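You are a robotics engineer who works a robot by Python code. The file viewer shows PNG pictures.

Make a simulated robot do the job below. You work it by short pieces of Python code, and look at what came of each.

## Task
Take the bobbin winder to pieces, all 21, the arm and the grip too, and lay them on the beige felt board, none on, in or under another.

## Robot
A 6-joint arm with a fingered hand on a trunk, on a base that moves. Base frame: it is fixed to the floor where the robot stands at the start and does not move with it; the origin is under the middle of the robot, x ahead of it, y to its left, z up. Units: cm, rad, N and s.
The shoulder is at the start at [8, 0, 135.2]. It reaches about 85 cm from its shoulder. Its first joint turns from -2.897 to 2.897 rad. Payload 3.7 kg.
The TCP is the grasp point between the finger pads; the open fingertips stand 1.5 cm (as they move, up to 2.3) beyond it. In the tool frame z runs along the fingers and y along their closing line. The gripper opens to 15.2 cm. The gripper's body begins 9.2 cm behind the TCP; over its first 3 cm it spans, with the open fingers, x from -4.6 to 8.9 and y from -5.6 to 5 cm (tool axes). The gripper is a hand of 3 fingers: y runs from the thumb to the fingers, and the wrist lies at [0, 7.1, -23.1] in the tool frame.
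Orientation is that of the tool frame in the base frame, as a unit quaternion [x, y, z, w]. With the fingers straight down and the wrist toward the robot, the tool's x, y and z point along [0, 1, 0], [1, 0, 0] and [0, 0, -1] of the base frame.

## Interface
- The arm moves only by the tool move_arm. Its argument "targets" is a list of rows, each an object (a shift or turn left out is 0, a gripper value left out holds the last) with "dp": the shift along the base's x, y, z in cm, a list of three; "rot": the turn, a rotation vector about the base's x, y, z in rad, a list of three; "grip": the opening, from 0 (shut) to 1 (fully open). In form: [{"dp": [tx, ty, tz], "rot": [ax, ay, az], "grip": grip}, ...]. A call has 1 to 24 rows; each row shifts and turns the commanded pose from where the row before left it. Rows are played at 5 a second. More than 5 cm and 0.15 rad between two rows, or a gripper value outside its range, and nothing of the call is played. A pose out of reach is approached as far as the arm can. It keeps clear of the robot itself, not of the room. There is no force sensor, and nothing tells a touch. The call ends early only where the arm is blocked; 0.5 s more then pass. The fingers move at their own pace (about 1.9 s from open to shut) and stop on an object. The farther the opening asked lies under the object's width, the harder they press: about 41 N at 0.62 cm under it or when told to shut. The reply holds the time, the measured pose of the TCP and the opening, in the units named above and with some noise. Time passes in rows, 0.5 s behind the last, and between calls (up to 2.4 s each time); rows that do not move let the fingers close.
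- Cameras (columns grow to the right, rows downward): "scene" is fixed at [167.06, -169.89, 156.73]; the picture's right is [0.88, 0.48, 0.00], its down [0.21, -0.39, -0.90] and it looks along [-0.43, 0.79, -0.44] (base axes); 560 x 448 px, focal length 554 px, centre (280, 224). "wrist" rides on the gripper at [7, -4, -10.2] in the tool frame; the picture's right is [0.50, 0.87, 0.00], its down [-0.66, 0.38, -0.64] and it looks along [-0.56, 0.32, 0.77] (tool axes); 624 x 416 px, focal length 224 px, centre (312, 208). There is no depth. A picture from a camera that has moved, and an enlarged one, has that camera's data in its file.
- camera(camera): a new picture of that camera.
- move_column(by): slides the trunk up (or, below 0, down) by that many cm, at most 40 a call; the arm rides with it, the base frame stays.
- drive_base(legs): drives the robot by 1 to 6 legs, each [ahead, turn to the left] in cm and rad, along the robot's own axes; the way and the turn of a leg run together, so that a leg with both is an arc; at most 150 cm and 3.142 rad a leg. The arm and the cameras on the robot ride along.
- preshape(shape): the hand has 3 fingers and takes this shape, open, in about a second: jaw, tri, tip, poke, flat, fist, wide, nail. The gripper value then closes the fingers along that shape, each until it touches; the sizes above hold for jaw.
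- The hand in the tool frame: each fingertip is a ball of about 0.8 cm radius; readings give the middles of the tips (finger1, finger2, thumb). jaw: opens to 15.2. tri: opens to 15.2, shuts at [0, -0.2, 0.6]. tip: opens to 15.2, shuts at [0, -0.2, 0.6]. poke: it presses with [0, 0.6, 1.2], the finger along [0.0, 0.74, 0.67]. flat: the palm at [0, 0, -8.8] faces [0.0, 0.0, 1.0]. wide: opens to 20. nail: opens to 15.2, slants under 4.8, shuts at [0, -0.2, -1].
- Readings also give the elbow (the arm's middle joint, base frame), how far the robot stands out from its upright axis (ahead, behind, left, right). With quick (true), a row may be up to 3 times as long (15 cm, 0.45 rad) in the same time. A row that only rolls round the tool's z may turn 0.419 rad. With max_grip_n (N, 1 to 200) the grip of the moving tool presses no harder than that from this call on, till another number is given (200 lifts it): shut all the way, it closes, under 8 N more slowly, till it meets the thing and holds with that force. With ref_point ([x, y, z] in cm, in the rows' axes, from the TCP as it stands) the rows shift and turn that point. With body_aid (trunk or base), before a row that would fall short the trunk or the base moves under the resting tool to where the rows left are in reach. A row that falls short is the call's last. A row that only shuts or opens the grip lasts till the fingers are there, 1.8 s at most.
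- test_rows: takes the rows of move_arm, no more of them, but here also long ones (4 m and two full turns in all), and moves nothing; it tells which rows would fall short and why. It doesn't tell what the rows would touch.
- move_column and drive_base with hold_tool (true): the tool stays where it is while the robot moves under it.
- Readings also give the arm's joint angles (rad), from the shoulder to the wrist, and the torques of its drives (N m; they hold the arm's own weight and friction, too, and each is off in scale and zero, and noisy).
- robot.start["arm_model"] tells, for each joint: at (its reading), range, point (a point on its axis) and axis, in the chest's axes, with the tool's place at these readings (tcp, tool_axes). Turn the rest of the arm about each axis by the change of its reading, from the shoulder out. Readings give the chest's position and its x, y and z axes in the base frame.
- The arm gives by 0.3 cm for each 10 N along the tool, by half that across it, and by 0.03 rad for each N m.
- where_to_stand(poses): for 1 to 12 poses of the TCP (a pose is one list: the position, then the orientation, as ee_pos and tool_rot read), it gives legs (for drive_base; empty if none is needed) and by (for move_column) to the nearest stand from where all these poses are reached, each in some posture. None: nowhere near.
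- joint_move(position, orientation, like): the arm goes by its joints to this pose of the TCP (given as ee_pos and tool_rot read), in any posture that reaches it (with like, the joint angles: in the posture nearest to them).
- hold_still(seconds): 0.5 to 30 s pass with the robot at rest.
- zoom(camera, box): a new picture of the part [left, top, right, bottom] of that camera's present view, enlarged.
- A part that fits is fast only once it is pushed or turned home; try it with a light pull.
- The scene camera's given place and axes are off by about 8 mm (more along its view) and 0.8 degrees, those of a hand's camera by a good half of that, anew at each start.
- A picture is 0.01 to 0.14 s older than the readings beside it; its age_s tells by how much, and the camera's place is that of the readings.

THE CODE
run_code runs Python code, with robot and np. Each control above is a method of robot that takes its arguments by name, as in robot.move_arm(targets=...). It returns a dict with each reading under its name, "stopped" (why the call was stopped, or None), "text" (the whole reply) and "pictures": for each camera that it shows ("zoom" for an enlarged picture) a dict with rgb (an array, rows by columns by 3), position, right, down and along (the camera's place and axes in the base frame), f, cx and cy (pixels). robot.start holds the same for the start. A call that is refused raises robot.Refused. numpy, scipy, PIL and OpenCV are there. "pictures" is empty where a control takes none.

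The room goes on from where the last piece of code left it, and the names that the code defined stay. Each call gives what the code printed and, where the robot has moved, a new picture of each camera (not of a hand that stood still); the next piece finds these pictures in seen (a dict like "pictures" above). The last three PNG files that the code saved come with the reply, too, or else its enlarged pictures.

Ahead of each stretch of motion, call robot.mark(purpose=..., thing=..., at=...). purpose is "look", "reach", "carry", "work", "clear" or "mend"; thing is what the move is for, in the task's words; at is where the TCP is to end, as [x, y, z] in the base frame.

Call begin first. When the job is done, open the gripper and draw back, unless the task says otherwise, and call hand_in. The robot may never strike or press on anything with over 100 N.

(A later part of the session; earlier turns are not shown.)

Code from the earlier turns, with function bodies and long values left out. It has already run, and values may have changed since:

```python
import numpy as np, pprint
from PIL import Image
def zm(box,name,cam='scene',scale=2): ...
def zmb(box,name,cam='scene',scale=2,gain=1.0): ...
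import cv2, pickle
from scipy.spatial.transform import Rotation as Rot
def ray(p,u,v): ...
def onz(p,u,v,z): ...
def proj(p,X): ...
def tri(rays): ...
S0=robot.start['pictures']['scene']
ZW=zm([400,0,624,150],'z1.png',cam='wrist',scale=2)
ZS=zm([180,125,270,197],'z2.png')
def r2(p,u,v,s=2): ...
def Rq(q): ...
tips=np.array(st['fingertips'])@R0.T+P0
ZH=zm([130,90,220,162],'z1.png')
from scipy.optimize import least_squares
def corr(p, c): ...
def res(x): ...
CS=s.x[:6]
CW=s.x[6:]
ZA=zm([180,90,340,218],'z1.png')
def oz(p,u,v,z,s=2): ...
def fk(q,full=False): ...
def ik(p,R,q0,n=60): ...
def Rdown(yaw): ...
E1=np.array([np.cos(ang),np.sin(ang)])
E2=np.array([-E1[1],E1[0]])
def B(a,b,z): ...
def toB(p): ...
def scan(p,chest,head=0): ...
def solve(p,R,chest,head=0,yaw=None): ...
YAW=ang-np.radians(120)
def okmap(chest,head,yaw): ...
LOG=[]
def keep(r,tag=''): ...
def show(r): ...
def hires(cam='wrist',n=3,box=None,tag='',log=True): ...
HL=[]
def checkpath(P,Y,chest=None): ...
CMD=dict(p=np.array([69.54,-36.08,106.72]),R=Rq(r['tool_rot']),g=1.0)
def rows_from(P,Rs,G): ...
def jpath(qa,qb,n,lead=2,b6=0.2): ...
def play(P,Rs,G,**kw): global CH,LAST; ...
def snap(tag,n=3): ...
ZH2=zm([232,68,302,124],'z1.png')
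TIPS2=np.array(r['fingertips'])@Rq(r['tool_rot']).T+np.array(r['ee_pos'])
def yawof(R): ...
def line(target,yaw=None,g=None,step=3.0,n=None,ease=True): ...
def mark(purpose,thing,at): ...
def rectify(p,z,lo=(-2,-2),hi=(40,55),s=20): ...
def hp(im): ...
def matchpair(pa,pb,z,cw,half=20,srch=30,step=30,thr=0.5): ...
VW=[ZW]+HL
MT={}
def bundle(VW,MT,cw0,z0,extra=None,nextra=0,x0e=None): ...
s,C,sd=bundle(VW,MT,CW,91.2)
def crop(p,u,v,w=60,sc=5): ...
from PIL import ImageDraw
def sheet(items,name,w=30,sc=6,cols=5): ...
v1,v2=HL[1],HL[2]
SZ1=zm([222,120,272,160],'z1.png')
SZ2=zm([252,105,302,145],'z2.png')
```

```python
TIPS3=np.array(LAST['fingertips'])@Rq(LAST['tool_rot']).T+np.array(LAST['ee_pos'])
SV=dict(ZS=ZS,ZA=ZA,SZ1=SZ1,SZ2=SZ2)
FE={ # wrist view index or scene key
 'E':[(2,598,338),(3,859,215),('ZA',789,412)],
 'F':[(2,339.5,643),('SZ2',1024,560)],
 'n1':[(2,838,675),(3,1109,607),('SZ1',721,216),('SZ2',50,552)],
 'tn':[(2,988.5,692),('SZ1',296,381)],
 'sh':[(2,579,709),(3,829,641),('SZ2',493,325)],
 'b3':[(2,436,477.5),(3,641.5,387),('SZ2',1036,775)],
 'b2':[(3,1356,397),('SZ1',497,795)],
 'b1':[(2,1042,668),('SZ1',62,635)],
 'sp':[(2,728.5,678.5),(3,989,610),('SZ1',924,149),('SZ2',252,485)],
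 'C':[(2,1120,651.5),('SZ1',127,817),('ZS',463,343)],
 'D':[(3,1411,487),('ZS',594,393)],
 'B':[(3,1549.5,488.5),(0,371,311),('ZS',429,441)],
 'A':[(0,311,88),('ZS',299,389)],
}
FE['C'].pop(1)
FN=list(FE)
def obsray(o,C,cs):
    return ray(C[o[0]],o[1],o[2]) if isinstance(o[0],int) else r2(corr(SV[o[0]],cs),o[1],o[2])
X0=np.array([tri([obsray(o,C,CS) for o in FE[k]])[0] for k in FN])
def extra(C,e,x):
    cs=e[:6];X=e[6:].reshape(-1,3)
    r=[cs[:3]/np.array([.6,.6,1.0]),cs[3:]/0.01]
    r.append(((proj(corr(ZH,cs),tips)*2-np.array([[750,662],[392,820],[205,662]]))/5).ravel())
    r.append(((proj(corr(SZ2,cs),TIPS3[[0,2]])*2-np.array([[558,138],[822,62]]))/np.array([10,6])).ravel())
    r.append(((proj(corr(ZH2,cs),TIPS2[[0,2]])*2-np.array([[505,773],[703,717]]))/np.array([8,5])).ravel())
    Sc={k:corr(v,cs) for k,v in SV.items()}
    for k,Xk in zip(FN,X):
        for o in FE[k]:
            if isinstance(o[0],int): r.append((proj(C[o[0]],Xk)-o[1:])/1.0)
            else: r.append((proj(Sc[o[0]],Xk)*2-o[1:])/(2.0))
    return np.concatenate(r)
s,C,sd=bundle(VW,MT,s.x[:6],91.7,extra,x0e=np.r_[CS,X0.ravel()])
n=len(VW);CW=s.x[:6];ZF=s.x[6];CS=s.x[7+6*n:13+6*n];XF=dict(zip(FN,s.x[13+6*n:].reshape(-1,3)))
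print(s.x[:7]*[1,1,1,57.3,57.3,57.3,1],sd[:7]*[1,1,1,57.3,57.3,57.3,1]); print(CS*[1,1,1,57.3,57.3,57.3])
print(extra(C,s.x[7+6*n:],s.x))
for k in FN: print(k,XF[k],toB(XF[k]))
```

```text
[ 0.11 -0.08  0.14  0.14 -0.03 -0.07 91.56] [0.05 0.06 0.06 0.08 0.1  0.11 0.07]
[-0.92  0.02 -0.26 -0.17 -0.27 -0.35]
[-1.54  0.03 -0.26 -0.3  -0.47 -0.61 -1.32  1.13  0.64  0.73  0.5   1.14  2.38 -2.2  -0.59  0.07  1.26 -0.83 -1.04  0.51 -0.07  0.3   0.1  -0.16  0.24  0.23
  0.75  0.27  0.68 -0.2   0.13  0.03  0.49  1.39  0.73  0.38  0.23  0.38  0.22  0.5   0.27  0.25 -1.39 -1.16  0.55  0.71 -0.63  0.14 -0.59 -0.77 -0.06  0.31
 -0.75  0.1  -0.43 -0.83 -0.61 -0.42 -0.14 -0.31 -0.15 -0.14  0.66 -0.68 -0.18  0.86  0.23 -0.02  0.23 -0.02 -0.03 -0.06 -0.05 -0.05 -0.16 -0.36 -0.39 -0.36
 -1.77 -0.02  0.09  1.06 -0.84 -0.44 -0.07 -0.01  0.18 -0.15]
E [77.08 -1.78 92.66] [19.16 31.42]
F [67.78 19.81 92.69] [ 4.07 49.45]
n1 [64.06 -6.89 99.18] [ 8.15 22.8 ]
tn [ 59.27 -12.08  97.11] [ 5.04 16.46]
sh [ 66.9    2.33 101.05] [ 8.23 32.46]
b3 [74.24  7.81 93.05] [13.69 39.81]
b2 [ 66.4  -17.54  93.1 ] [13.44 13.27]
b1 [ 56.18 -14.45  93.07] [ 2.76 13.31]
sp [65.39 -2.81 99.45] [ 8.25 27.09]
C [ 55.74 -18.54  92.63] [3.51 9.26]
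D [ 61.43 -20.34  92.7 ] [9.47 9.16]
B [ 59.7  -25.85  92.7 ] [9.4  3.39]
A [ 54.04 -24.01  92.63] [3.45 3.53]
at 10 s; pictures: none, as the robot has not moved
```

```python
S1=corr(SZ1,CS);S2=corr(SZ2,CS)
def axz(p,xy,u,v,s=2):
    o,d=ray(p,u/s,v/s); t=((np.array(xy[:2])-o[:2])@d[:2])/(d[:2]@d[:2]); X=o+t*d
    return X[2],np.linalg.norm(X[:2]-xy[:2]),t
def ring(p,xy,ul,ur,vfront,s=2):
    # circle from its left and right edge and the lowest point of its near edge
    z,e,t=axz(p,xy,(ul+ur)/2,vfront,s); rad=(ur-ul)/2/s/p['f']*t
    o=p['position'][:2]-xy[:2]; z,_,_=axz(p,xy[:2]+o/np.linalg.norm(o)*rad,(ul+ur)/2,vfront,s)
    return round(rad,2),round(z,2),round(e,2)
n2=oz(S2,731,375,99.18); print('n2',toB(n2))
print('spool foot',toB(oz(S1,552,706,93.1)), 'cap', tri([ray(C[2],1003,623),r2(S1,543,303)]), toB(tri([ray(C[2],1003,623),r2(S1,543,303)])[0]))
gr=tri([ray(C[2],672,766),r2(S2,289,186)]); print('grip',gr,toB(gr[0]))
cap=tri([ray(C[2],1003,623),r2(S1,543,303)])[0]
for nm,p,xy,a in [('grip head',S2,gr[0],(223,356,240)),('grip bottom',S2,gr[0],(237,346,392)),('arm end bottom',S2,gr[0],(238,348,461)),
 ('hub top',S2,XF['sh'],(428,559,345)),('hub bottom',S2,XF['sh'],(430,560,413)),('shaft at bridge',S2,XF['sh'],(460,533,529)),('wheel hub bottom',S2,XF['sh'],(427,568,716)),
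 ('wheel top',S2,XF['sh'],(258,737,774)),('wheel bottom',S2,XF['sh'],(259,737,845)),
 ('bob top',S2,XF['sp'],(174,330,519)),('bob bottom',S2,XF['sp'],(175,331,581)),('spindle at bridge',S2,XF['sp'],(222,286,592)),
 ('tyre top',S2,XF['sp'],(171,340,794)),('tyre bottom',S2,XF['sp'],(173,340,846)),('spindle body',S2,XF['sp'],(208,302,780)),('flange',S2,XF['sp'],(181,334,860)),('washer bottom',S2,XF['sp'],(192,325,879)),
 ('n1 top',S1,XF['n1'],(643,802,242)),('n1 bottom',S1,XF['n1'],(645,802,303)),('n1 neck',S1,XF['n1'],(680,768,312)),('pillar bottom',S1,XF['n1'],(675,784,595)),
 ('tn top',S1,XF['tn'],(216,377,408)),('tn bottom',S1,XF['tn'],(219,376,469)),('felt top',S1,XF['tn'],(209,389,494)),('felt bottom',S1,XF['tn'],(211,389,519)),('disc a',S1,XF['tn'],(201,400,532)),('disc b',S1,XF['tn'],(202,400,560)),('post',S1,XF['tn'],(249,358,635)),
 ('cap rim',S1,cap,(466,620,336)),('cap bottom',S1,cap,(468,619,390)),('flange top',S1,cap,(444,642,402)),('flange bot',S1,cap,(445,642,420)),('thread',S1,cap,(452,639,430)),('low flange bot',S1,cap,(454,650,721)),('felt bottom',S1,cap,(461,644,740))]:
    print(nm.ljust(18),[float(x) for x in ring(p,xy,*a)])
print('bridge corners', toB(oz(S1,722,340,97.65)), toB(oz(S2,851,461,97.65)))
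print(tri([ray(C[2],873,624),r2(S1,722,340)]))
```

```text
n2 [ 8.34 37.87]
spool foot [10.89 16.64] cap (array([ 65.22, -13.92,  99.75]), [0.06959353395759886, 0.06959353395756594]) [11.27 16.4 ]
grip (array([ 65.93,  -2.28, 104.23]), [0.12672580490312144, 0.1267258049031222]) [ 8.62 27.76]
grip head          [1.09, 103.72, 0.11]
grip bottom        [0.9, 101.18, 0.09]
arm end bottom     [0.9, 100.05, 0.08]
hub top            [1.09, 101.02, 0.03]
hub bottom         [1.09, 99.89, 0.06]
shaft at bridge    [0.61, 97.79, 0.08]
wheel hub bottom   [1.19, 94.78, 0.09]
wheel top          [4.04, 94.69, 0.09]
wheel bottom       [4.04, 93.49, 0.1]
bob top            [1.28, 99.26, 0.01]
bob bottom         [1.29, 98.23, 0.0]
spindle at bridge  [0.53, 97.82, 0.01]
tyre top           [1.4, 94.7, 0.0]
tyre bottom        [1.39, 93.81, 0.01]
spindle body       [0.78, 94.73, 0.0]
flange             [1.27, 93.54, 0.02]
washer bottom      [1.1, 93.16, 0.04]
n1 top             [1.29, 99.14, 0.0]
n1 bottom          [1.28, 98.14, 0.0]
n1 neck            [0.72, 97.82, 0.0]
pillar bottom      [0.89, 93.16, 0.01]
tn top             [1.3, 97.08, 0.01]
tn bottom          [1.27, 96.06, 0.03]
felt top           [1.46, 95.71, 0.02]
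felt bottom        [1.44, 95.29, 0.02]
disc a             [1.61, 95.14, 0.01]
disc b             [1.61, 94.67, 0.02]
post               [0.89, 93.19, 0.02]
cap rim            [1.21, 99.64, 0.07]
cap bottom         [1.19, 98.77, 0.08]
flange top         [1.56, 98.69, 0.09]
flange bot         [1.55, 98.4, 0.09]
thread             [1.47, 98.22, 0.06]
low flange bot     [1.56, 93.54, 0.07]
felt bottom        [1.45, 93.19, 0.07]
bridge corners [ 9.37 21.67] [ 9.6  39.48]
(array([65.11, -8.65, 97.77]), [0.006457882363010203, 0.006457882363031792])
at 10 s; pictures: none, as the robot has not moved
```

```python
def gw(w): return w/15.2
t=B(8.35,27.85,106.6)
print(checkpath([t],[YAW]))
mark('reach','grip',t)
r=play(*line(t,YAW,gw(3.8),step=2.2)); show(r)
p=snap('v3')
def draw(p,cyls,name=None,box=None,sc=1,pts=None):
    im=Image.fromarray(p['rgb'])
    if box is None: box=(0,0,im.width,im.height)
    im=im.crop(box); im=im.resize((int(im.width*sc),int(im.height*sc)),Image.BICUBIC); d=ImageDraw.Draw(im)
    th=np.linspace(0,2*np.pi,48)
    for (a,b,z,rad) in cyls:
        c=B(a,b,z); uv=(proj(p,c+rad*np.c_[np.cos(th),np.sin(th),0*th])-box[:2])*sc
        for q in uv: d.ellipse([q[0]-1,q[1]-1,q[0]+1,q[1]+1],fill=(255,0,0))
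    if pts is not None:
        for q in (np.atleast_2d(proj(p,pts))-box[:2])*sc: d.ellipse([q[0]-3,q[1]-3,q[0]+3,q[1]+3],outline=(255,0,255))
    if name: im.save(name)
    return im
MODEL=[(8.15,22.8,99.14,1.3),(8.25,27.09,99.3,1.3),(8.23,32.46,101.05,1.1),(8.3,27.85,101.1,0.9),(8.3,27.85,103.7,1.1),(8.34,37.87,99.14,1.3),(8.23,32.46,94.7,4.0),(11.2,16.4,99.64,1.2),(11.2,16.4,93.55,1.55),(5.04,16.46,97.08,1.3)]
draw(corr(p,CW),MODEL,'h.png',box=(436,200,1536,800),sc=1.6,pts=p['tips']@p['R'].T+p['pos'])
```

```text
[np.float64(0.05)]
t 11.5 pos [65.52, -1.89, 106.51] B [ 8.12 28.01] yaw -136.4 zaxis [0.001, -0.003, -1.0] w 3.71 stopped None
   tips [[2.41, 1.35, 0.61], [-2.35, 1.4, 0.65], [0.03, -2.78, 0.62]] q [0.216, 0.274, 0.0, 2.204, 0.613, -1.962, 2.552] chest [21.63, 0.02, 143.1]
   tau [0.56, 8.23, 0.4, 4.41, 0.32, 0.32, 0.09]
at 11 s; pictures: scene, wrist, h.png
```

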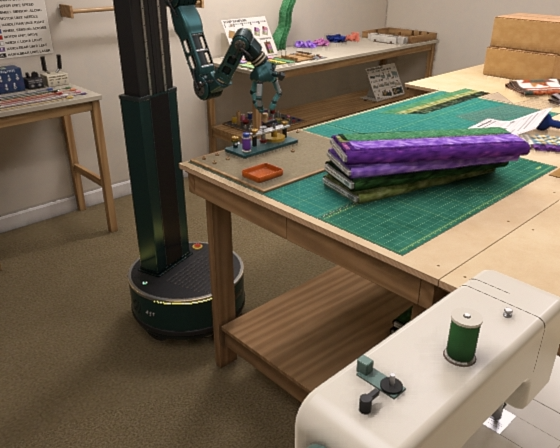

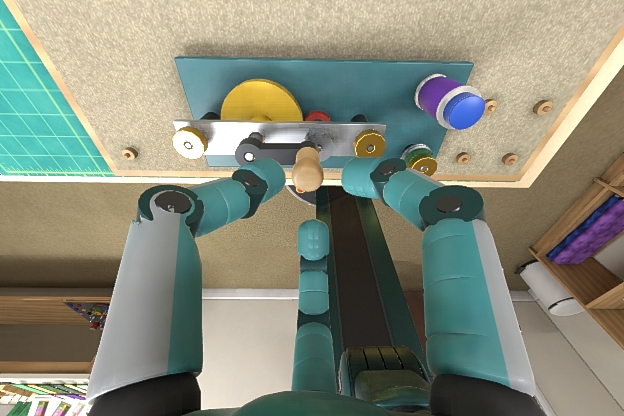

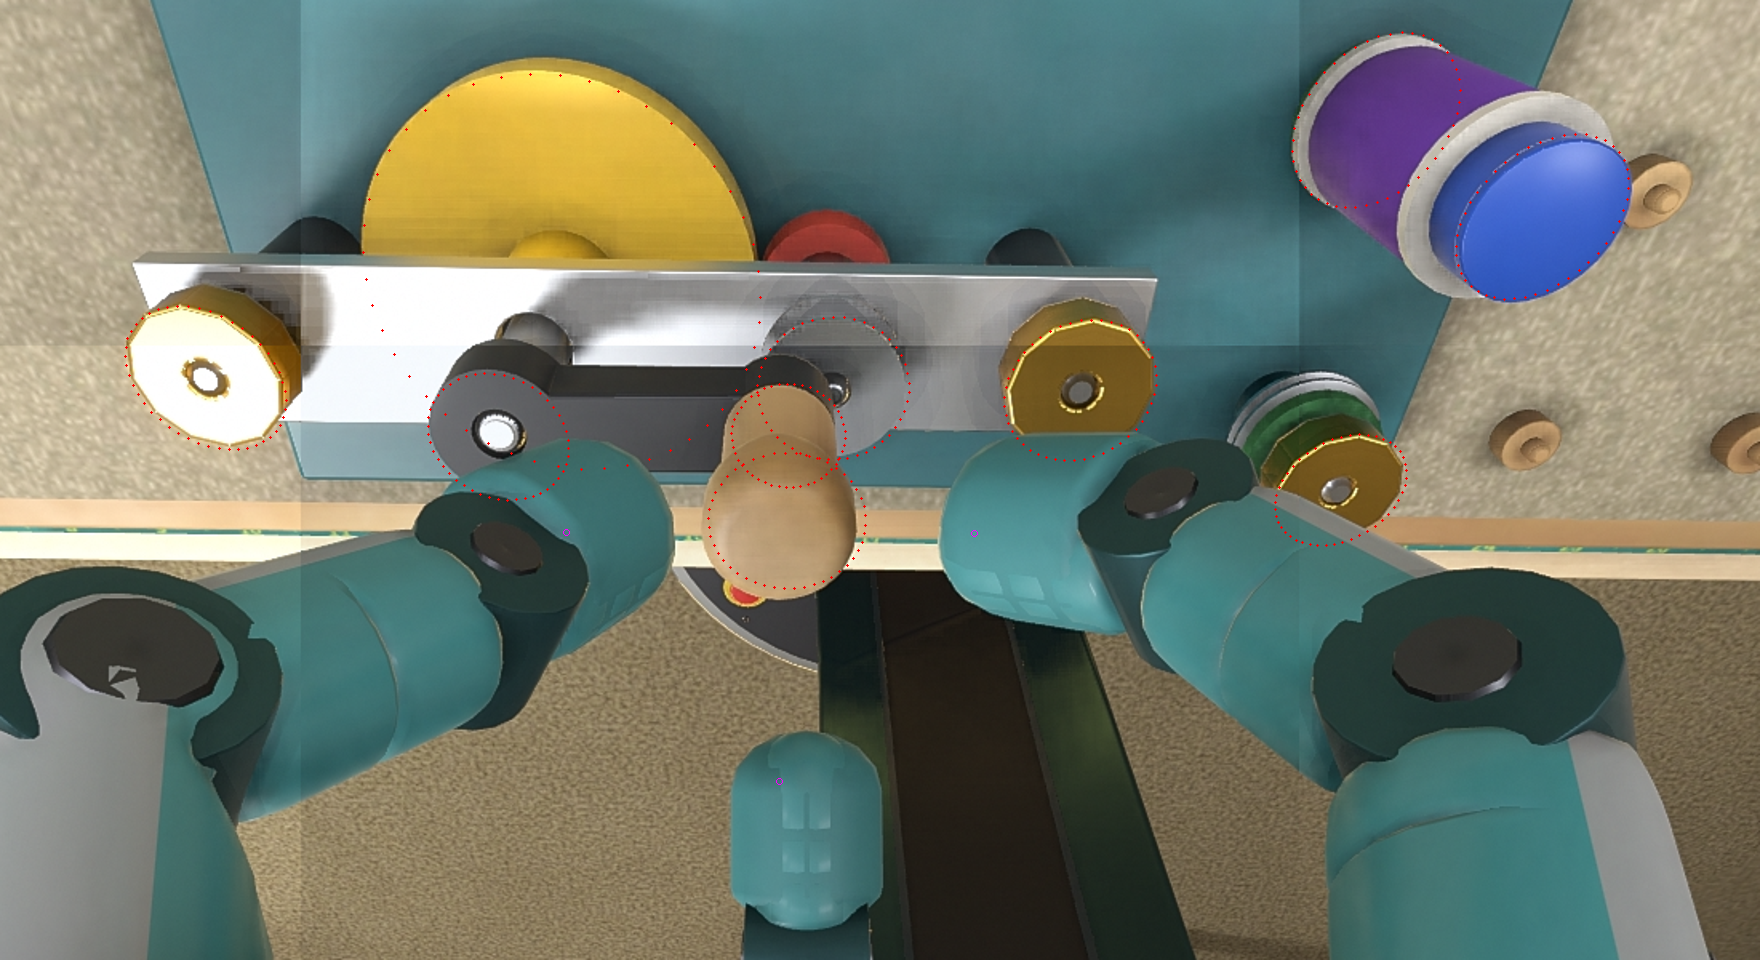

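```python
w=r['pictures']['wrist']; Rr=Rq(r['tool_rot'])
print(np.round(Rr.T@(w['position']-np.array(r['ee_pos'])),3).tolist(), np.round(Rr.T@np.c_[w['right'],w['down'],w['along']],4).tolist())
for L in LOG: print(np.round(L['R'].T@(L['p']['position']-L['pos']),3).tolist())
MR=np.array([[0.5,0.866,0],[-0.6634,0.383,-0.6428],[-0.5567,0.3214,0.766]]).T
MP=np.array([7.0,-4.04,-10.23])
def toolpose(p):
    R=np.c_[p['right'],p['down'],p['along']]@MR.T
    return p['position']-R@MP,R
for q in HL[1:]:
    a,R=toolpose(q); print(q['tag'],a,a-q['cmd'],toB(a)-toB(q['cmd']),np.degrees(Rot.from_matrix(R@q['cmdR'].T).as_rotvec()))
ps=[robot.camera(camera='wrist')['pictures']['wrist']['position'] for i in range(6)]; print(np.array(ps))
a,R=toolpose(p); print((proj(corr(p,CW),p['tips']@R.T+a)-[436,200])*1.6)
```

```text
Traceback (most recent call last):
  File "code27", line 2, in <module>
    w=r['pictures']['wrist']; Rr=Rq(r['tool_rot'])
      ~~~~~~~~~~~~~^^^^^^^^^
KeyError: 'wrist'
at 11 s; pictures: none, as the robot has not moved
```

```python
for L in LOG: print(np.round(L['R'].T@(L['p']['position']-L['pos']),3).tolist(), np.round(L['R'].T@np.c_[L['p']['right'],L['p']['down'],L['p']['along']],4).tolist())
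MR=np.array([[0.5,0.866,0],[-0.6634,0.383,-0.6428],[-0.5567,0.3214,0.766]]).T
MP=np.array([7.0,-4.04,-10.23])
def toolpose(p):
    R=np.c_[p['right'],p['down'],p['along']]@MR.T
    return p['position']-R@MP,R
for q in HL[1:]:
    a,R=toolpose(q); print(q['tag'],a,a-q['cmd'],toB(a)-toB(q['cmd']),np.degrees(Rot.from_matrix(R@q['cmdR'].T).as_rotvec()), a-q['pos'])
ps=[robot.camera(camera='wrist')['pictures']['wrist']['position'] for i in range(6)]; print(np.array(ps))
a,R=toolpose(p); print((proj(corr(p,CW),p['tips']@R.T+a)-[436,200])*1.6)
print(robot.camera(camera='wrist').keys())
```

```text
[6.824, -4.05, -10.23] [[0.5011, -0.6634, -0.5557], [0.8654, 0.3827, 0.3235], [-0.0019, -0.643, 0.7658]]
v1 [ 73.3  -13.57 108.51] [-0.07  0.07  0.01] [-0.09  0.05] [-0.11  0.09  0.09] [ 0.09 -0.03  0.13]
v2 [ 72.27  -2.82 107.56] [-0.13  0.09  0.06] [-0.15  0.05] [-0.32 -0.02  0.18] [-0.02 -0.14 -0.05]
v3 [ 65.54  -2.14 106.53] [-0.16 -0.02 -0.07] [-0.15 -0.07] [-0.22 -0.14  0.15] [ 0.02 -0.25  0.02]
[[ 73.26  -4.39 116.79]
 [ 73.26  -4.39 116.79]
 [ 73.26  -4.39 116.79]
 [ 73.26  -4.39 116.79]
 [ 73.26  -4.39 116.79]
 [ 73.26  -4.39 116.79]]
[[995.66 528.08]
 [795.25 778.22]
 [585.29 526.88]]
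dict_keys(['stopped', 'text', 'taken', 'pictures'])
at 11 s; pictures: none, as the robot has not moved
```

```python
VW=[ZW]+HL
for a in range(1,4):
    m=matchpair(VW[a],VW[4],ZF,CW,step=30); print(a,len(m))
    if len(m)>2: MT[a,4]=m
m=matchpair(VW[0],VW[4],ZF,CW,step=20); print(len(m))
if len(m)>2: MT[0,4]=m
def c3(u,v): return (4,436+u/1.6,200+v/1.6)
FE['n1'].append(c3(1079,391)); FE['sh'].append(c3(499,433)); FE['tn'].append(c3(1336,490)); FE['n2']=[c3(205,378),('SZ2',731,375)]
FE['D'].append(c3(1662,200)); FE['C'].append(c3(1539,453))
FN=list(FE)
def camtool(cw): return corr(dict(position=MP,right=MR[:,0],down=MR[:,1],along=MR[:,2],f=670.5,cx=936,cy=624),cw)
def bundle2(VW,MT,cw0,z0,x0e,sp=0.06,sr=0.0015):
    n=len(VW)
    def cams(x): return [corr(corr(p,x[:6]),x[7+6*i:13+6*i]) for i,p in enumerate(VW)]
    def onzv(p,u,v,z):
        d=p['along'][None]+np.outer((u-p['cx'])/p['f'],p['right'])+np.outer((v-p['cy'])/p['f'],p['down'])
        return p['position']+d*((z-p['position'][2])/d[:,2])[:,None]
    def res(x):
        C=cams(x); r=[x[:3]/0.3,x[3:6]/0.006]
        for i in range(n): r+=[x[7+6*i:10+6*i]/sp,x[10+6*i:13+6*i]/sr]
        ct=camtool(x[:6]); d2=np.array([-0.866,0.5,0])
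        r.append((proj(ct,np.array([d2*2.8+[0,0,0.6],d2*4+[0,0,-8.5]]))[:,0]-[940,943])/np.array([1.0,2.0]))
        for (a,b),m in MT.items():
            d=(onzv(C[a],m[:,0],m[:,1],x[6])-onzv(C[b],m[:,2],m[:,3],x[6]))[:,:2]
            r.append(d.ravel()/0.015)
        r.append(extra(C,x[7+6*n:],x))
        return np.concatenate(r)
    s=least_squares(res,np.r_[cw0,z0,np.zeros(6*n),x0e],loss='soft_l1',f_scale=2,x_scale='jac')
    return s,cams(s.x),np.sqrt(np.diag(np.linalg.inv(s.jac.T@s.jac)))
XF['n2']=n2
s,C,sd=bundle2(VW,MT,CW,ZF,np.r_[CS,np.array([XF[k] for k in FN]).ravel()])
n=len(VW);CW=s.x[:6];ZF=s.x[6];CS=s.x[7+6*n:13+6*n];XF=dict(zip(FN,s.x[13+6*n:].reshape(-1,3)))
print(s.x[:7]*[1,1,1,57.3,57.3,57.3,1],sd[:7]*[1,1,1,57.3,57.3,57.3,1]); print(CS*[1,1,1,57.3,57.3,57.3])
print(s.x[7:7+6*n].reshape(-1,6)*[1,1,1,57.3,57.3,57.3])
for k in FN: print(k,XF[k],toB(XF[k]))
S1=corr(SZ1,CS);S2=corr(SZ2,CS)
g=tri([ray(C[4],436+779/1.6,200+436/1.6),r2(S2,291.5,376)]); print(g,toB(g[0]))
```

```text
1 0
2 64
3 81
28
[-0.06 -0.07  0.05  0.1  -0.07 -0.03 91.47] [0.04 0.06 0.06 0.06 0.11 0.12 0.07]
[-1.21  0.22 -1.01 -0.15 -0.16 -0.33]
[[ 0.02 -0.02  0.01  0.01 -0.06  0.  ]
 [ 0.15 -0.04  0.01  0.03  0.09  0.02]
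 [ 0.1  -0.03  0.01  0.09  0.05 -0.01]
 [-0.02  0.04 -0.03 -0.06 -0.01 -0.  ]
 [ 0.02  0.06  0.   -0.06  0.01 -0.04]]
E [77.15 -1.62 92.58] [19.18 31.6 ]
F [67.82 20.12 92.61] [ 4.02 49.76]
n1 [64.06 -6.74 99.13] [ 8.1  22.95]
tn [ 59.22 -11.91  97.02] [ 4.94 16.6 ]
sh [ 66.95   2.52 101.03] [ 8.23 32.64]
b3 [74.3   8.03 92.98] [13.69 40.03]
b2 [ 66.4  -17.45  93.03] [13.41 13.35]
b1 [ 56.15 -14.34  93.  ] [ 2.7 13.4]
sp [65.39 -2.64 99.4 ] [ 8.21 27.26]
C [ 55.71 -18.46  92.55] [3.45 9.33]
D [ 61.42 -20.21  92.57] [9.42 9.29]
B [ 59.65 -25.82  92.61] [9.33 3.4 ]
A [ 53.96 -23.96  92.52] [3.36 3.56]
n2 [68.6   7.73 99.14] [ 8.32 38.12]
(array([ 65.65,  -1.77, 101.02]), [0.007474656465633199, 0.007474656465633784]) [ 8.2  28.17]
at 11 s; pictures: none, as the robot has not moved
```

```python
CMD['p']=CMD['p']+np.array([-0.12,0.05,0])
def cat(*segs):
    return [sum((list(s[i]) for s in segs),[]) for i in range(3)]
class Path:
    def __init__(s): s.P=[];s.R=[];s.G=[];s.p=CMD['p'].copy();s.y=yawof(CMD['R']);s.g=CMD['g']
    def to(s,t,yaw=None,g=None,step=3.0,n=None,ease=False):
        t=np.array(t,float);y1=s.y if yaw is None else yaw;g1=s.g if g is None else g
        if n is None: n=int(max(1,np.ceil(np.linalg.norm(t-s.p)/step-1e-6),np.ceil(abs(y1-s.y)/0.11)))
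        for i in range(1,n+1):
            u=i/n
            if ease and n>2: u=0.5*u+0.5*(1-(1-u)**2)
            s.P.append(s.p+(t-s.p)*u);s.R.append(Rdown(s.y+(y1-s.y)*u));s.G.append(g1)
        s.p=t;s.y=y1;s.g=g1; return s
    def up(s,dz,**k): return s.to(s.p+[0,0,dz],**k)
    def grip(s,g): return s.to(s.p,g=g,n=1)
    def run(s,**kw):
        for i in range(0,len(s.P),24): r=play(s.P[i:i+24],s.R[i:i+24],s.G[i:i+24],**kw)
        return r
def tipinfo(r):
    T=np.array(r['fingertips']); rad=np.linalg.norm(T[:,:2],axis=1)
    A=2*(T[1:,:2]-T[0,:2]); b=(T[1:,:2]**2).sum(1)-(T[0,:2]**2).sum(); c=np.linalg.solve(A,b)
    cw=Rq(r['tool_rot'])@np.r_[c,0]
    print('   tip radii',rad,'z',T[:,2],'circle r %.2f'%np.linalg.norm(T[0,:2]-c),'centre offset B',np.array([cw[:2]@E1,cw[:2]@E2]))
def scz(a,b,z,name,w=34,scale=2):
    uv=proj(corr(S0,CS),B(a,b,z)); h=w*0.8
    return corr(zm([uv[0]-w/2,uv[1]-h/2,uv[0]+w/2,uv[1]+h/2],name,scale=scale),CS)
t=B(8.2,28.15,103.45)
mark('reach','grip',t)
r=Path().to(t,step=1.2).grip(0).run(max_grip_n=20); show(r); tipinfo(r)
scz(8.2,29,101.5,'z1.png',w=44); zm([208,110,416,249],'z2.png',cam='wrist')
```

```text
t 14.0 pos [65.51, -1.67, 103.31] B [ 8.04 28.22] yaw -136.3 zaxis [-0.001, -0.002, -1.0] w 1.75 stopped None
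   tips [[1.25, 0.86, 0.5], [-1.31, 0.68, 0.51], [-0.06, -1.68, 0.59]] q [0.209, 0.209, 0.0, 2.149, 0.585, -1.861, 2.487] chest [21.7, 0.06, 143.1]
   tau [1.52, 8.35, 0.43, 5.42, 0.21, 0.4, -0.03]
   tip radii [1.52 1.48 1.68] z [0.5  0.51 0.59] circle r 1.56 centre offset B [0.09 0.09]
at 14 s; pictures: scene, wrist, z1.png, z2.png
```

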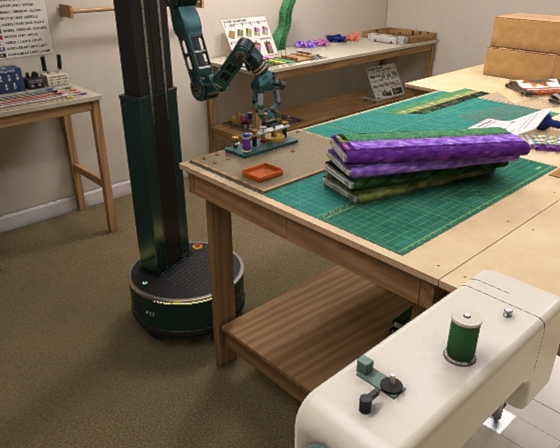

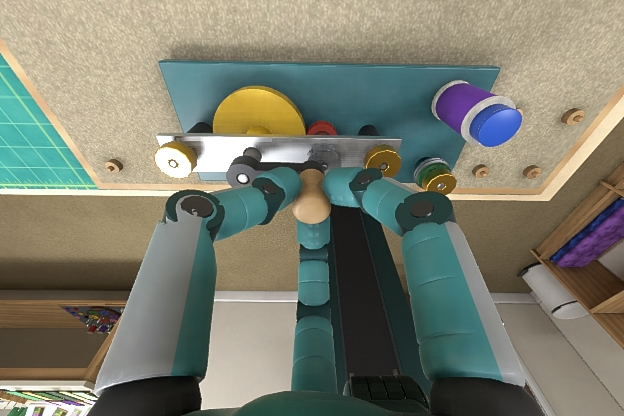

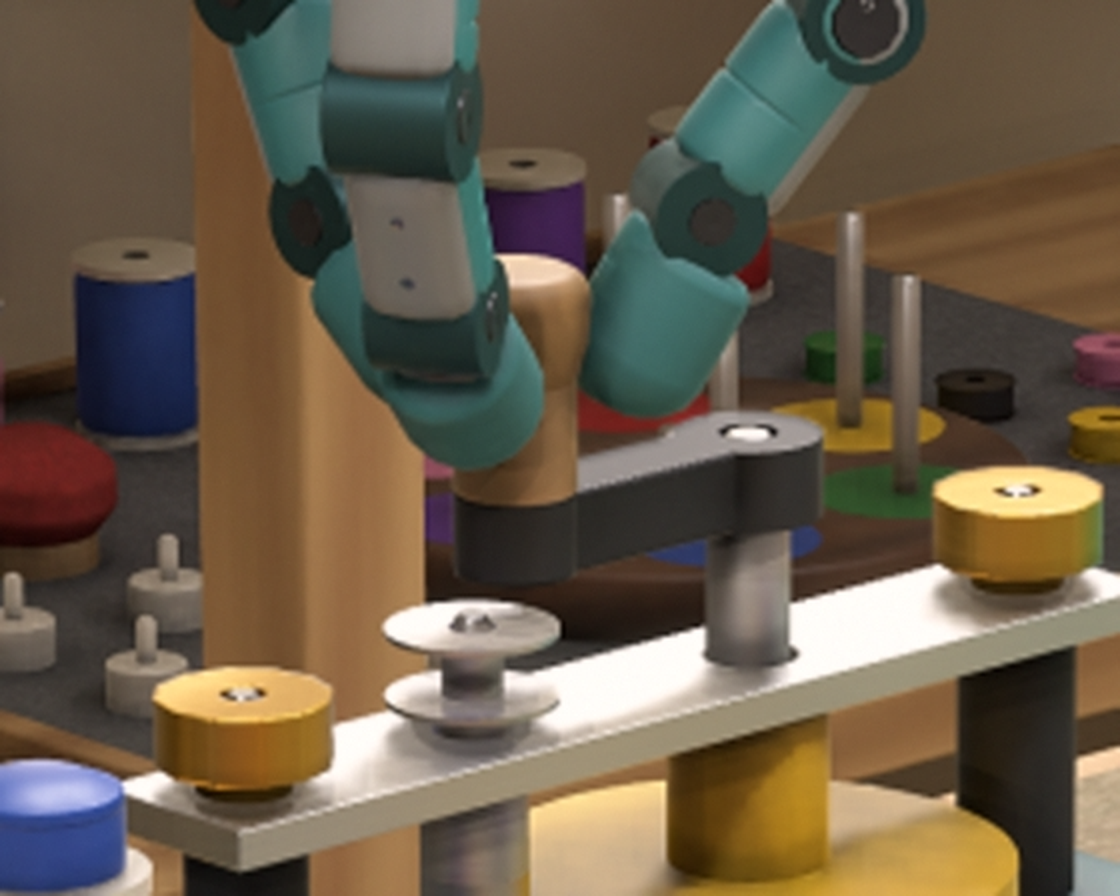

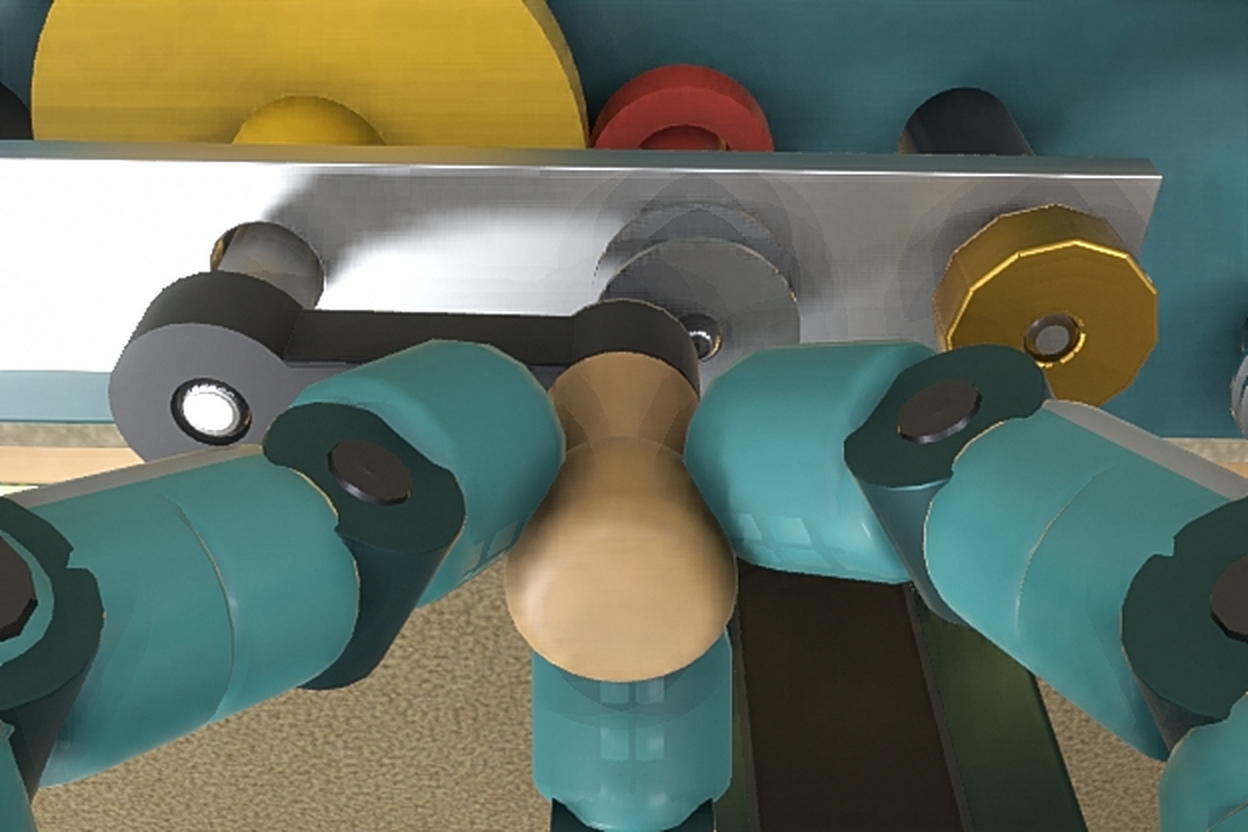

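```python
t=B(8.2,28.15,104.45)
mark('work','grip',t)
r=Path().to(t,n=4).run(); show(r); tipinfo(r)
scz(8.2,29,101.5,'z1.png',w=44)
```

```text
t 15.3 pos [65.72, -1.75, 104.37] B [ 8.27 28.2 ] yaw -136.4 zaxis [0.0, -0.004, -1.0] w 1.74 stopped None
   tips [[1.25, 0.73, 0.59], [-1.31, 0.68, 0.51], [-0.06, -1.68, 0.59]] q [0.211, 0.23, 0.0, 2.164, 0.592, -1.894, 2.506] chest [21.65, 0.02, 143.1]
   tau [0.75, 8.58, 0.52, 4.49, 0.29, 0.4, 0.03]
   tip radii [1.45 1.48 1.68] z [0.59 0.51 0.59] circle r 1.54 centre offset B [0.06 0.13]
at 15 s; pictures: scene, wrist, z1.png
```

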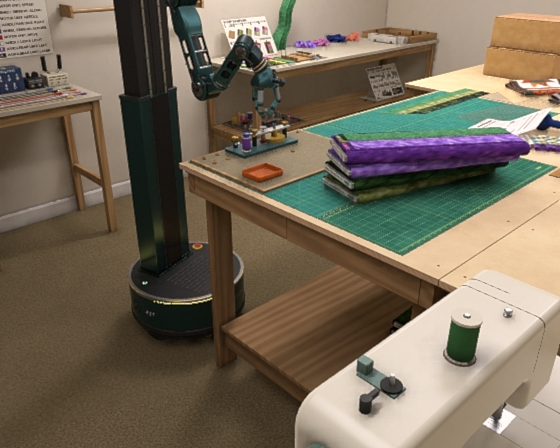

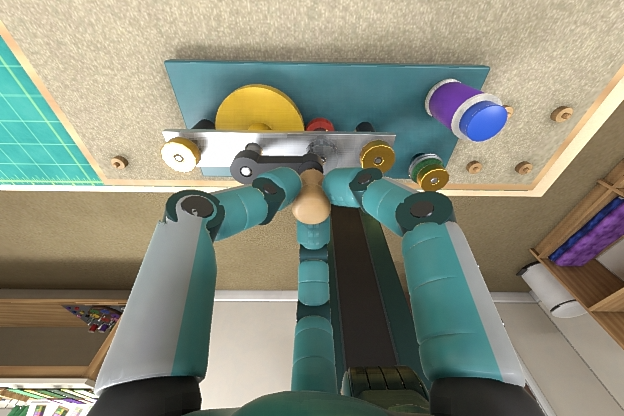

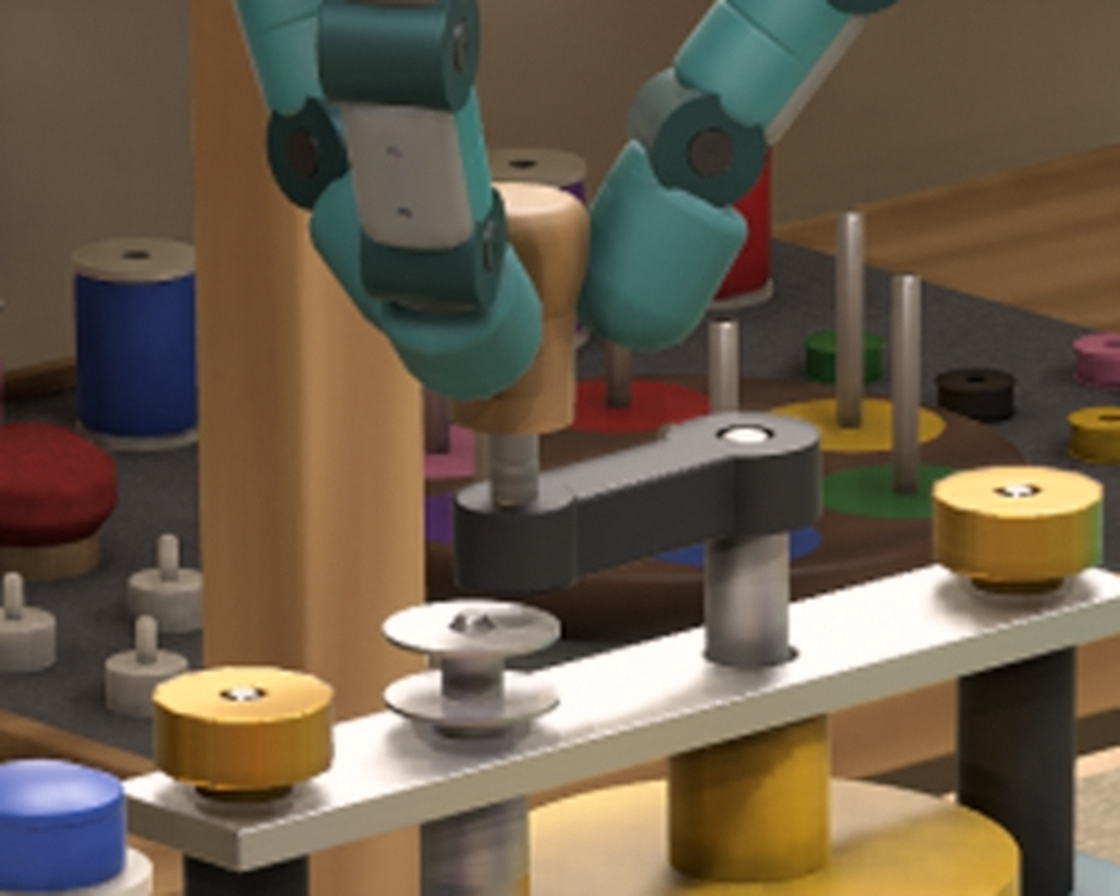

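```python
def bez(s,c1,c2,t,yaw=None,g=None,step=3.2,gdelay=0):
    p0=s.p;c1=np.array(c1,float);c2=np.array(c2,float);t=np.array(t,float)
    u=np.linspace(0,1,200)[:,None]; Q=(1-u)**3*p0+3*(1-u)**2*u*c1+3*(1-u)*u**2*c2+u**3*t
    L=np.r_[0,np.cumsum(np.linalg.norm(np.diff(Q,axis=0),axis=1))]
    y0=s.y;y1=y0 if yaw is None else yaw;g1=s.g if g is None else g
    n=int(max(2,np.ceil(L[-1]/step),np.ceil(abs(y1-y0)/0.1)))
    for i in range(1,n+1):
        f=i/n; f=0.6*f+0.4*(3*f*f-2*f**3)
        s.P.append(np.array([np.interp(f*L[-1],L,Q[:,k]) for k in range(3)]));s.R.append(Rdown(y0+(y1-y0)*f));s.G.append(g1 if i>gdelay else s.g)
    s.p=t;s.y=y1;s.g=g1; return s
Path.bez=bez
def arc(s,t,h0=1.5,h1=3.0,**k):
    t=np.array(t,float); return s.bez(s.p+[0,0,h0],t+[0,0,h1],t,**k)
Path.arc=arc
def down(s,t,steps=(1.0,0.6,0.3)):
    t=np.array(t,float); rest=sum(steps)
    for d in steps:
        rest-=d; s.to(t+[0,0,rest],n=1)
    return s
Path.down=down
def test(pa,real=True):
    m=checkpath(pa.P,[yawof(R) for R in pa.R]); print('margins',[None if x is None else float(x) for x in m])
    if real and len(pa.P)<=24: print(robot.test_rows(targets=rows_from(pa.P,pa.R,pa.G))['text'].split('\n')[0])
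ZF=91.48
test(Path().to(B(15,30,106)).to(B(29.2,41,93)))
test(Path().to(B(15,30,106)).to(B(31,27,92.5)))
dst=B(23.6,31.9,ZF+2.37)
pa=Path().to(B(8.2,28.15,106.6),step=1.1).arc(dst+[0,0,1.9],h0=1.0,h1=8).down(dst)
test(pa)
```

```text
margins [0.13, 0.15, 0.18, 0.27, 0.36, 0.45, 0.55, 0.65, 0.7, 0.76, None]
would fall short: row 11 (row 11: the arm is stretched; short by 0.3 cm and 0.0 rad; the last pose is in reach with the trunk moved by -15.0 cm; with body_aid the robot looks for a place from which the rows are in reach)
margins [0.13, 0.15, 0.18, 0.25, 0.32, 0.4, 0.48, 0.57, 0.66, 0.77, None]
every row is in reach
margins [0.08, 0.05, 0.08, 0.15, 0.24, 0.34, 0.46, 0.56, 0.64, 0.67, 0.68, 0.69]
every row is in reach
at 15 s; pictures: scene, wrist
```

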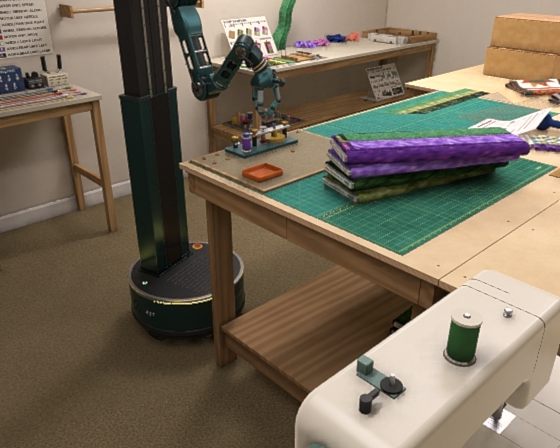

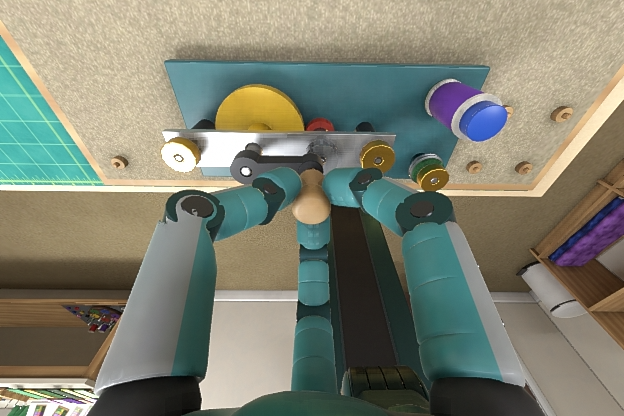

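```python
def truepose():
    p=robot.camera(camera='wrist')['pictures']['wrist']; a,R=toolpose(p)
    print('   cam-derived TCP B',toB(a),'z %.2f'%a[2],' cmd B',toB(CMD['p']),'z %.2f'%CMD['p'][2],'tilt',np.degrees(Rot.from_matrix(R@CMD['R'].T).as_rotvec())); return a
truepose()
mark('carry','grip',dst)
r=pa.run(); show(r); tipinfo(r); truepose()
scz(23.6,31.9,94,'z1.png',w=44)
```

```text
cam-derived TCP B [ 8.24 28.03] z 104.51  cmd B [ 8.2  28.15] z 104.45 tilt [-0.2   0.02  0.24]
t 18.2 pos [81.48, -2.58, 93.66] B [23.61 31.92] yaw -136.4 zaxis [0.0, -0.004, -1.0] w 1.75 stopped None
   tips [[1.25, 0.73, 0.59], [-1.31, 0.68, 0.51], [0.02, -1.59, 0.66]] q [0.159, 0.555, 0.0, 1.182, 0.555, -1.311, 2.192] chest [21.65, 0.02, 143.1]
   tau [0.65, 13.07, 0.48, 6.04, 0.46, 0.26, 0.07]
   tip radii [1.45 1.48 1.59] z [0.59 0.51 0.66] circle r 1.50 centre offset B [0.03 0.08]
   cam-derived TCP B [23.62 31.64] z 93.87  cmd B [23.6 31.9] z 93.85 tilt [-0.14  0.01  0.3 ]
at 18 s; pictures: scene, wrist, z1.png
```

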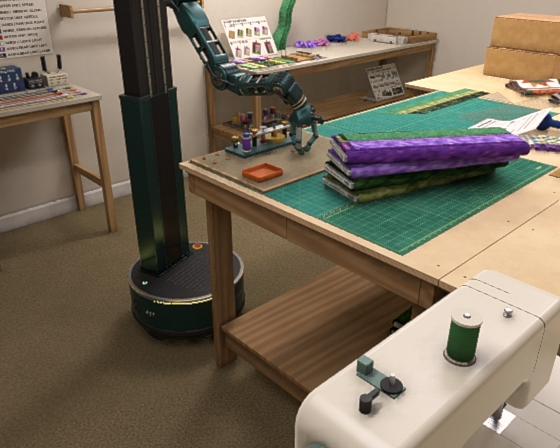

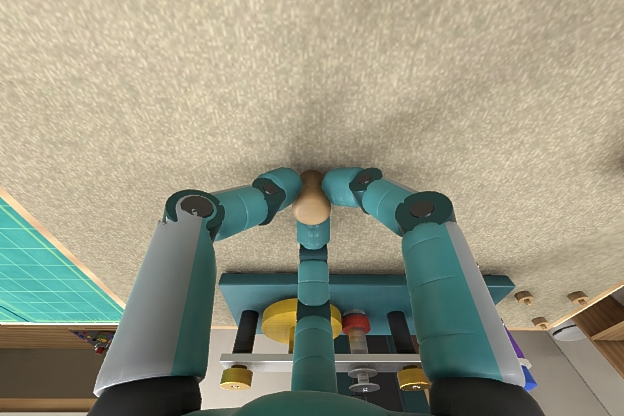

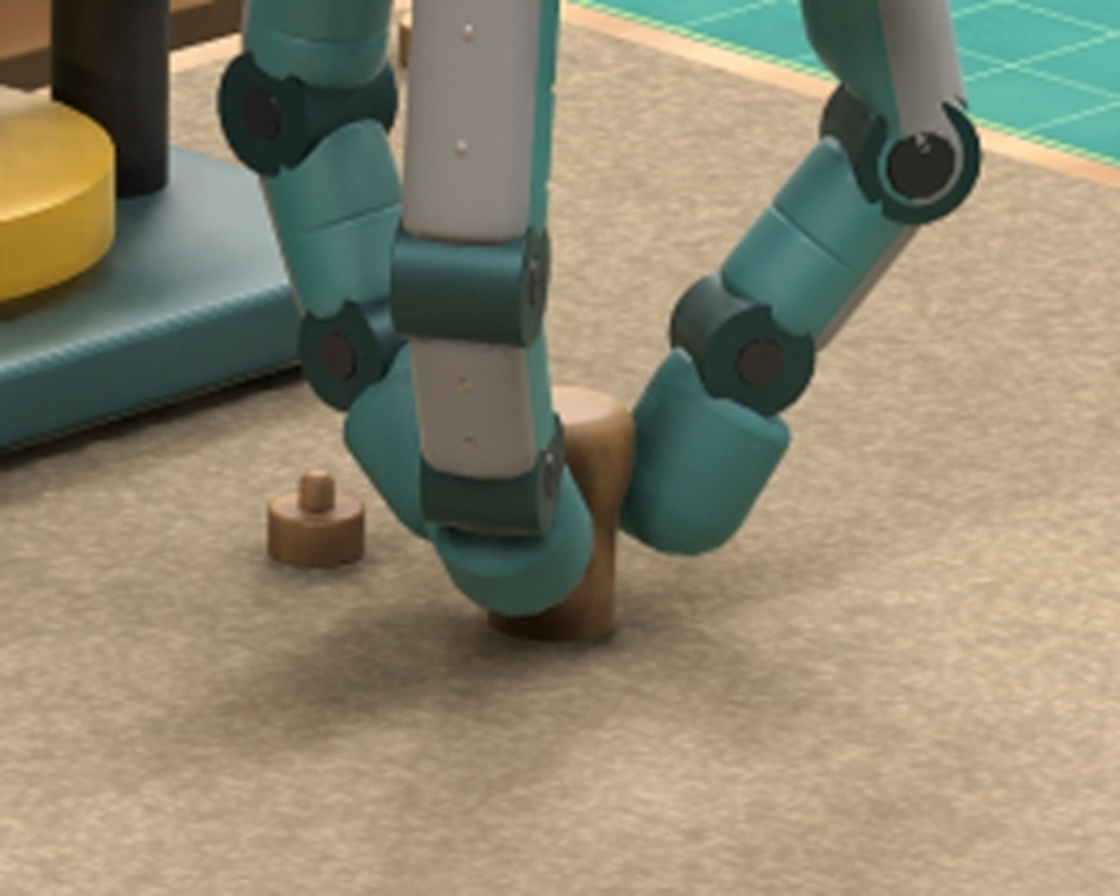

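```python
pts=dict(hub=(8.23,32.64,101.1),hubhi=(8.23,32.64,103),bob=(8.2,27.3,101.6),n1=(8.1,23,101.3),n2=(8.3,38.1,101.3),bridge=(8.9,30.5,102.8),p1=(8.1,23,102.8),spool=(11.15,16.55,104.5),tn=(4.94,16.6,99.6),
 arm=(28.5,42.5,92.7),arm2=(28.5,40.5,92.7),br=(29.2,27,92.4),r2e=(23.6,46.5,92.7),r1e=(18.4,48,92.7),r1s=(18.4,4.3,92.7),wh=(10.5,46.3,95))
ys=[-107,-120,-136.6,-150,-160,-170]
for cz in(143.1,141,139):
    print(cz,ys)
    for k,v in pts.items():
        print('   ',k.ljust(7),[None if m is None else float(m) for m in checkpath([B(*v)]*len(ys),np.radians(ys),np.array([21.65,0.02,cz]))])
```

```text
143.1 [-107, -120, -136.6, -150, -160, -170]
    hub     [0.05, 0.16, 0.28, 0.28, 0.12, -0.04]
    hubhi   [0.01, 0.11, 0.22, 0.25, 0.11, -0.04]
    bob     [-0.05, 0.06, 0.19, 0.28, 0.24, 0.09]
    n1      [-0.11, 0.0, 0.14, 0.24, 0.3, 0.2]
    n2      [0.14, 0.24, 0.35, 0.16, 0.0, -0.16]
    bridge  [-0.02, 0.09, 0.21, 0.28, 0.16, 0.01]
    p1      [-0.15, -0.03, 0.1, 0.19, 0.25, 0.18]
    spool   [-0.23, -0.12, 0.01, 0.11, 0.17, 0.22]
    tn      [-0.21, -0.09, 0.07, 0.19, 0.27, 0.32]
    arm     [None, None, None, 0.49, 0.26, -0.02]
    arm2    [None, None, 0.41, 0.55, 0.29, 0.02]
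    br      [None, None, 0.63, 0.78, 0.56, 0.33]
    r2e     [0.3, 0.62, 0.63, 0.32, 0.08, -0.18]
    r1e     [0.69, 0.79, 0.48, 0.19, -0.04, -0.27]
    r1s     [0.14, 0.23, 0.36, 0.48, 0.56, 0.65]
    wh      [0.47, 0.58, 0.34, 0.08, -0.12, -0.32]
141 [-107, -120, -136.6, -150, -160, -170]
    hub     [0.0, 0.1, 0.21, 0.25, 0.1, -0.05]
    hubhi   [-0.05, 0.05, 0.15, 0.22, 0.09, -0.05]
    bob     [-0.1, 0.01, 0.13, 0.21, 0.21, 0.07]
    n1      [-0.16, -0.05, 0.08, 0.17, 0.23, 0.17]
    n2      [0.09, 0.18, 0.28, 0.15, -0.0, -0.16]
    bridge  [-0.07, 0.03, 0.14, 0.21, 0.14, -0.0]
    p1      [-0.19, -0.09, 0.04, 0.12, 0.17, 0.15]
    spool   [-0.27, -0.16, -0.04, 0.05, 0.11, 0.15]
    tn      [-0.26, -0.14, 0.01, 0.12, 0.19, 0.26]
    arm     [None, None, 0.51, 0.47, 0.22, -0.03]
    arm2    [None, None, 0.61, 0.5, 0.26, 0.01]
    br      [None, 0.49, 0.76, 0.73, 0.52, 0.3]
    r2e     [0.56, 0.75, 0.59, 0.29, 0.06, -0.17]
    r1e     [0.62, 0.72, 0.45, 0.18, -0.04, -0.26]
    r1s     [0.07, 0.16, 0.3, 0.42, 0.5, 0.58]
    wh      [0.41, 0.51, 0.32, 0.07, -0.12, -0.31]
139 [-107, -120, -136.6, -150, -160, -170]
    hub     [-0.05, 0.05, 0.15, 0.21, 0.09, -0.05]
    hubhi   [-0.1, -0.01, 0.09, 0.14, 0.07, -0.06]
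    bob     [-0.14, -0.05, 0.07, 0.14, 0.18, 0.05]
    n1      [-0.2, -0.1, 0.02, 0.1, 0.15, 0.15]
    n2      [0.03, 0.12, 0.21, 0.13, -0.01, -0.16]
    bridge  [-0.12, -0.02, 0.07, 0.14, 0.12, -0.01]
    p1      [-0.23, -0.14, -0.02, 0.05, 0.1, 0.13]
    spool   [-0.31, -0.21, -0.09, -0.01, 0.04, 0.08]
    tn      [-0.3, -0.19, -0.05, 0.05, 0.12, 0.18]
    arm     [None, 0.3, 0.65, 0.43, 0.2, -0.04]
    arm2    [None, 0.47, 0.73, 0.46, 0.23, 0.0]
    br      [0.22, 0.61, 0.71, 0.69, 0.49, 0.28]
    r2e     [0.67, 0.75, 0.55, 0.27, 0.05, -0.17]
    r1e     [0.56, 0.66, 0.43, 0.16, -0.05, -0.25]
    r1s     [0.01, 0.11, 0.25, 0.36, 0.45, 0.52]
    wh      [0.36, 0.45, 0.29, 0.06, -0.12, -0.3]
at 18 s; pictures: none, as the robot has not moved
```

```python
PLACED={'grip':(23.6,31.7,1.1,3.3)}
def release(thing,w,dz):
    t=CMD['p']+[0,0,dz]
    mark('clear',thing,t)
    return Path().grip(gw(w)).to(t,n=max(1,int(np.ceil(dz/2.0)))).run()
r=release('grip',3.6,3.0)
t=B(8.85,30.35,104.0)
pa=Path().bez(CMD['p']+[0,0,4],t+np.r_[E1*4,2.5],t,g=gw(5.2),gdelay=1)
mark('reach','arm',t); r=pa.run(); show(r); truepose()
p=snap('v4')
MODEL=[(8.10,22.95,99.1,1.3),(8.21,27.26,99.25,1.3),(8.23,32.64,101.0,1.1),(8.2,28.15,101.0,0.9),(8.32,38.12,99.1,1.3),(8.23,32.64,94.65,4.0),(11.15,16.55,99.58,1.2),(11.15,16.55,93.5,1.55),(4.94,16.6,97.02,1.3)]
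a,R=toolpose(p)
draw(corr(p,CW),MODEL,'h.png',box=(436,200,1536,800),sc=1.6,pts=p['tips']@R.T+a)
scz(15,30,97,'z1.png',w=70)
```

```text
t 21.7 pos [67.02, 0.33, 104.05] B [ 8.92 30.57] yaw -136.4 zaxis [0.004, -0.002, -1.0] w 5.2 stopped None
   tips [[2.99, 1.71, 0.62], [-3.04, 1.73, 0.55], [0.02, -3.43, 0.56]] q [0.141, 0.251, 0.0, 2.121, 0.55, -1.847, 2.534] chest [21.69, 0.01, 143.1]
   tau [0.81, 8.88, 0.32, 4.72, 0.4, 0.33, 0.06]
   cam-derived TCP B [ 8.8  30.34] z 104.27  cmd B [ 8.85 30.35] z 104.00 tilt [-0.08 -0.05  0.31]
at 22 s; pictures: scene, wrist, h.png, z1.png
```

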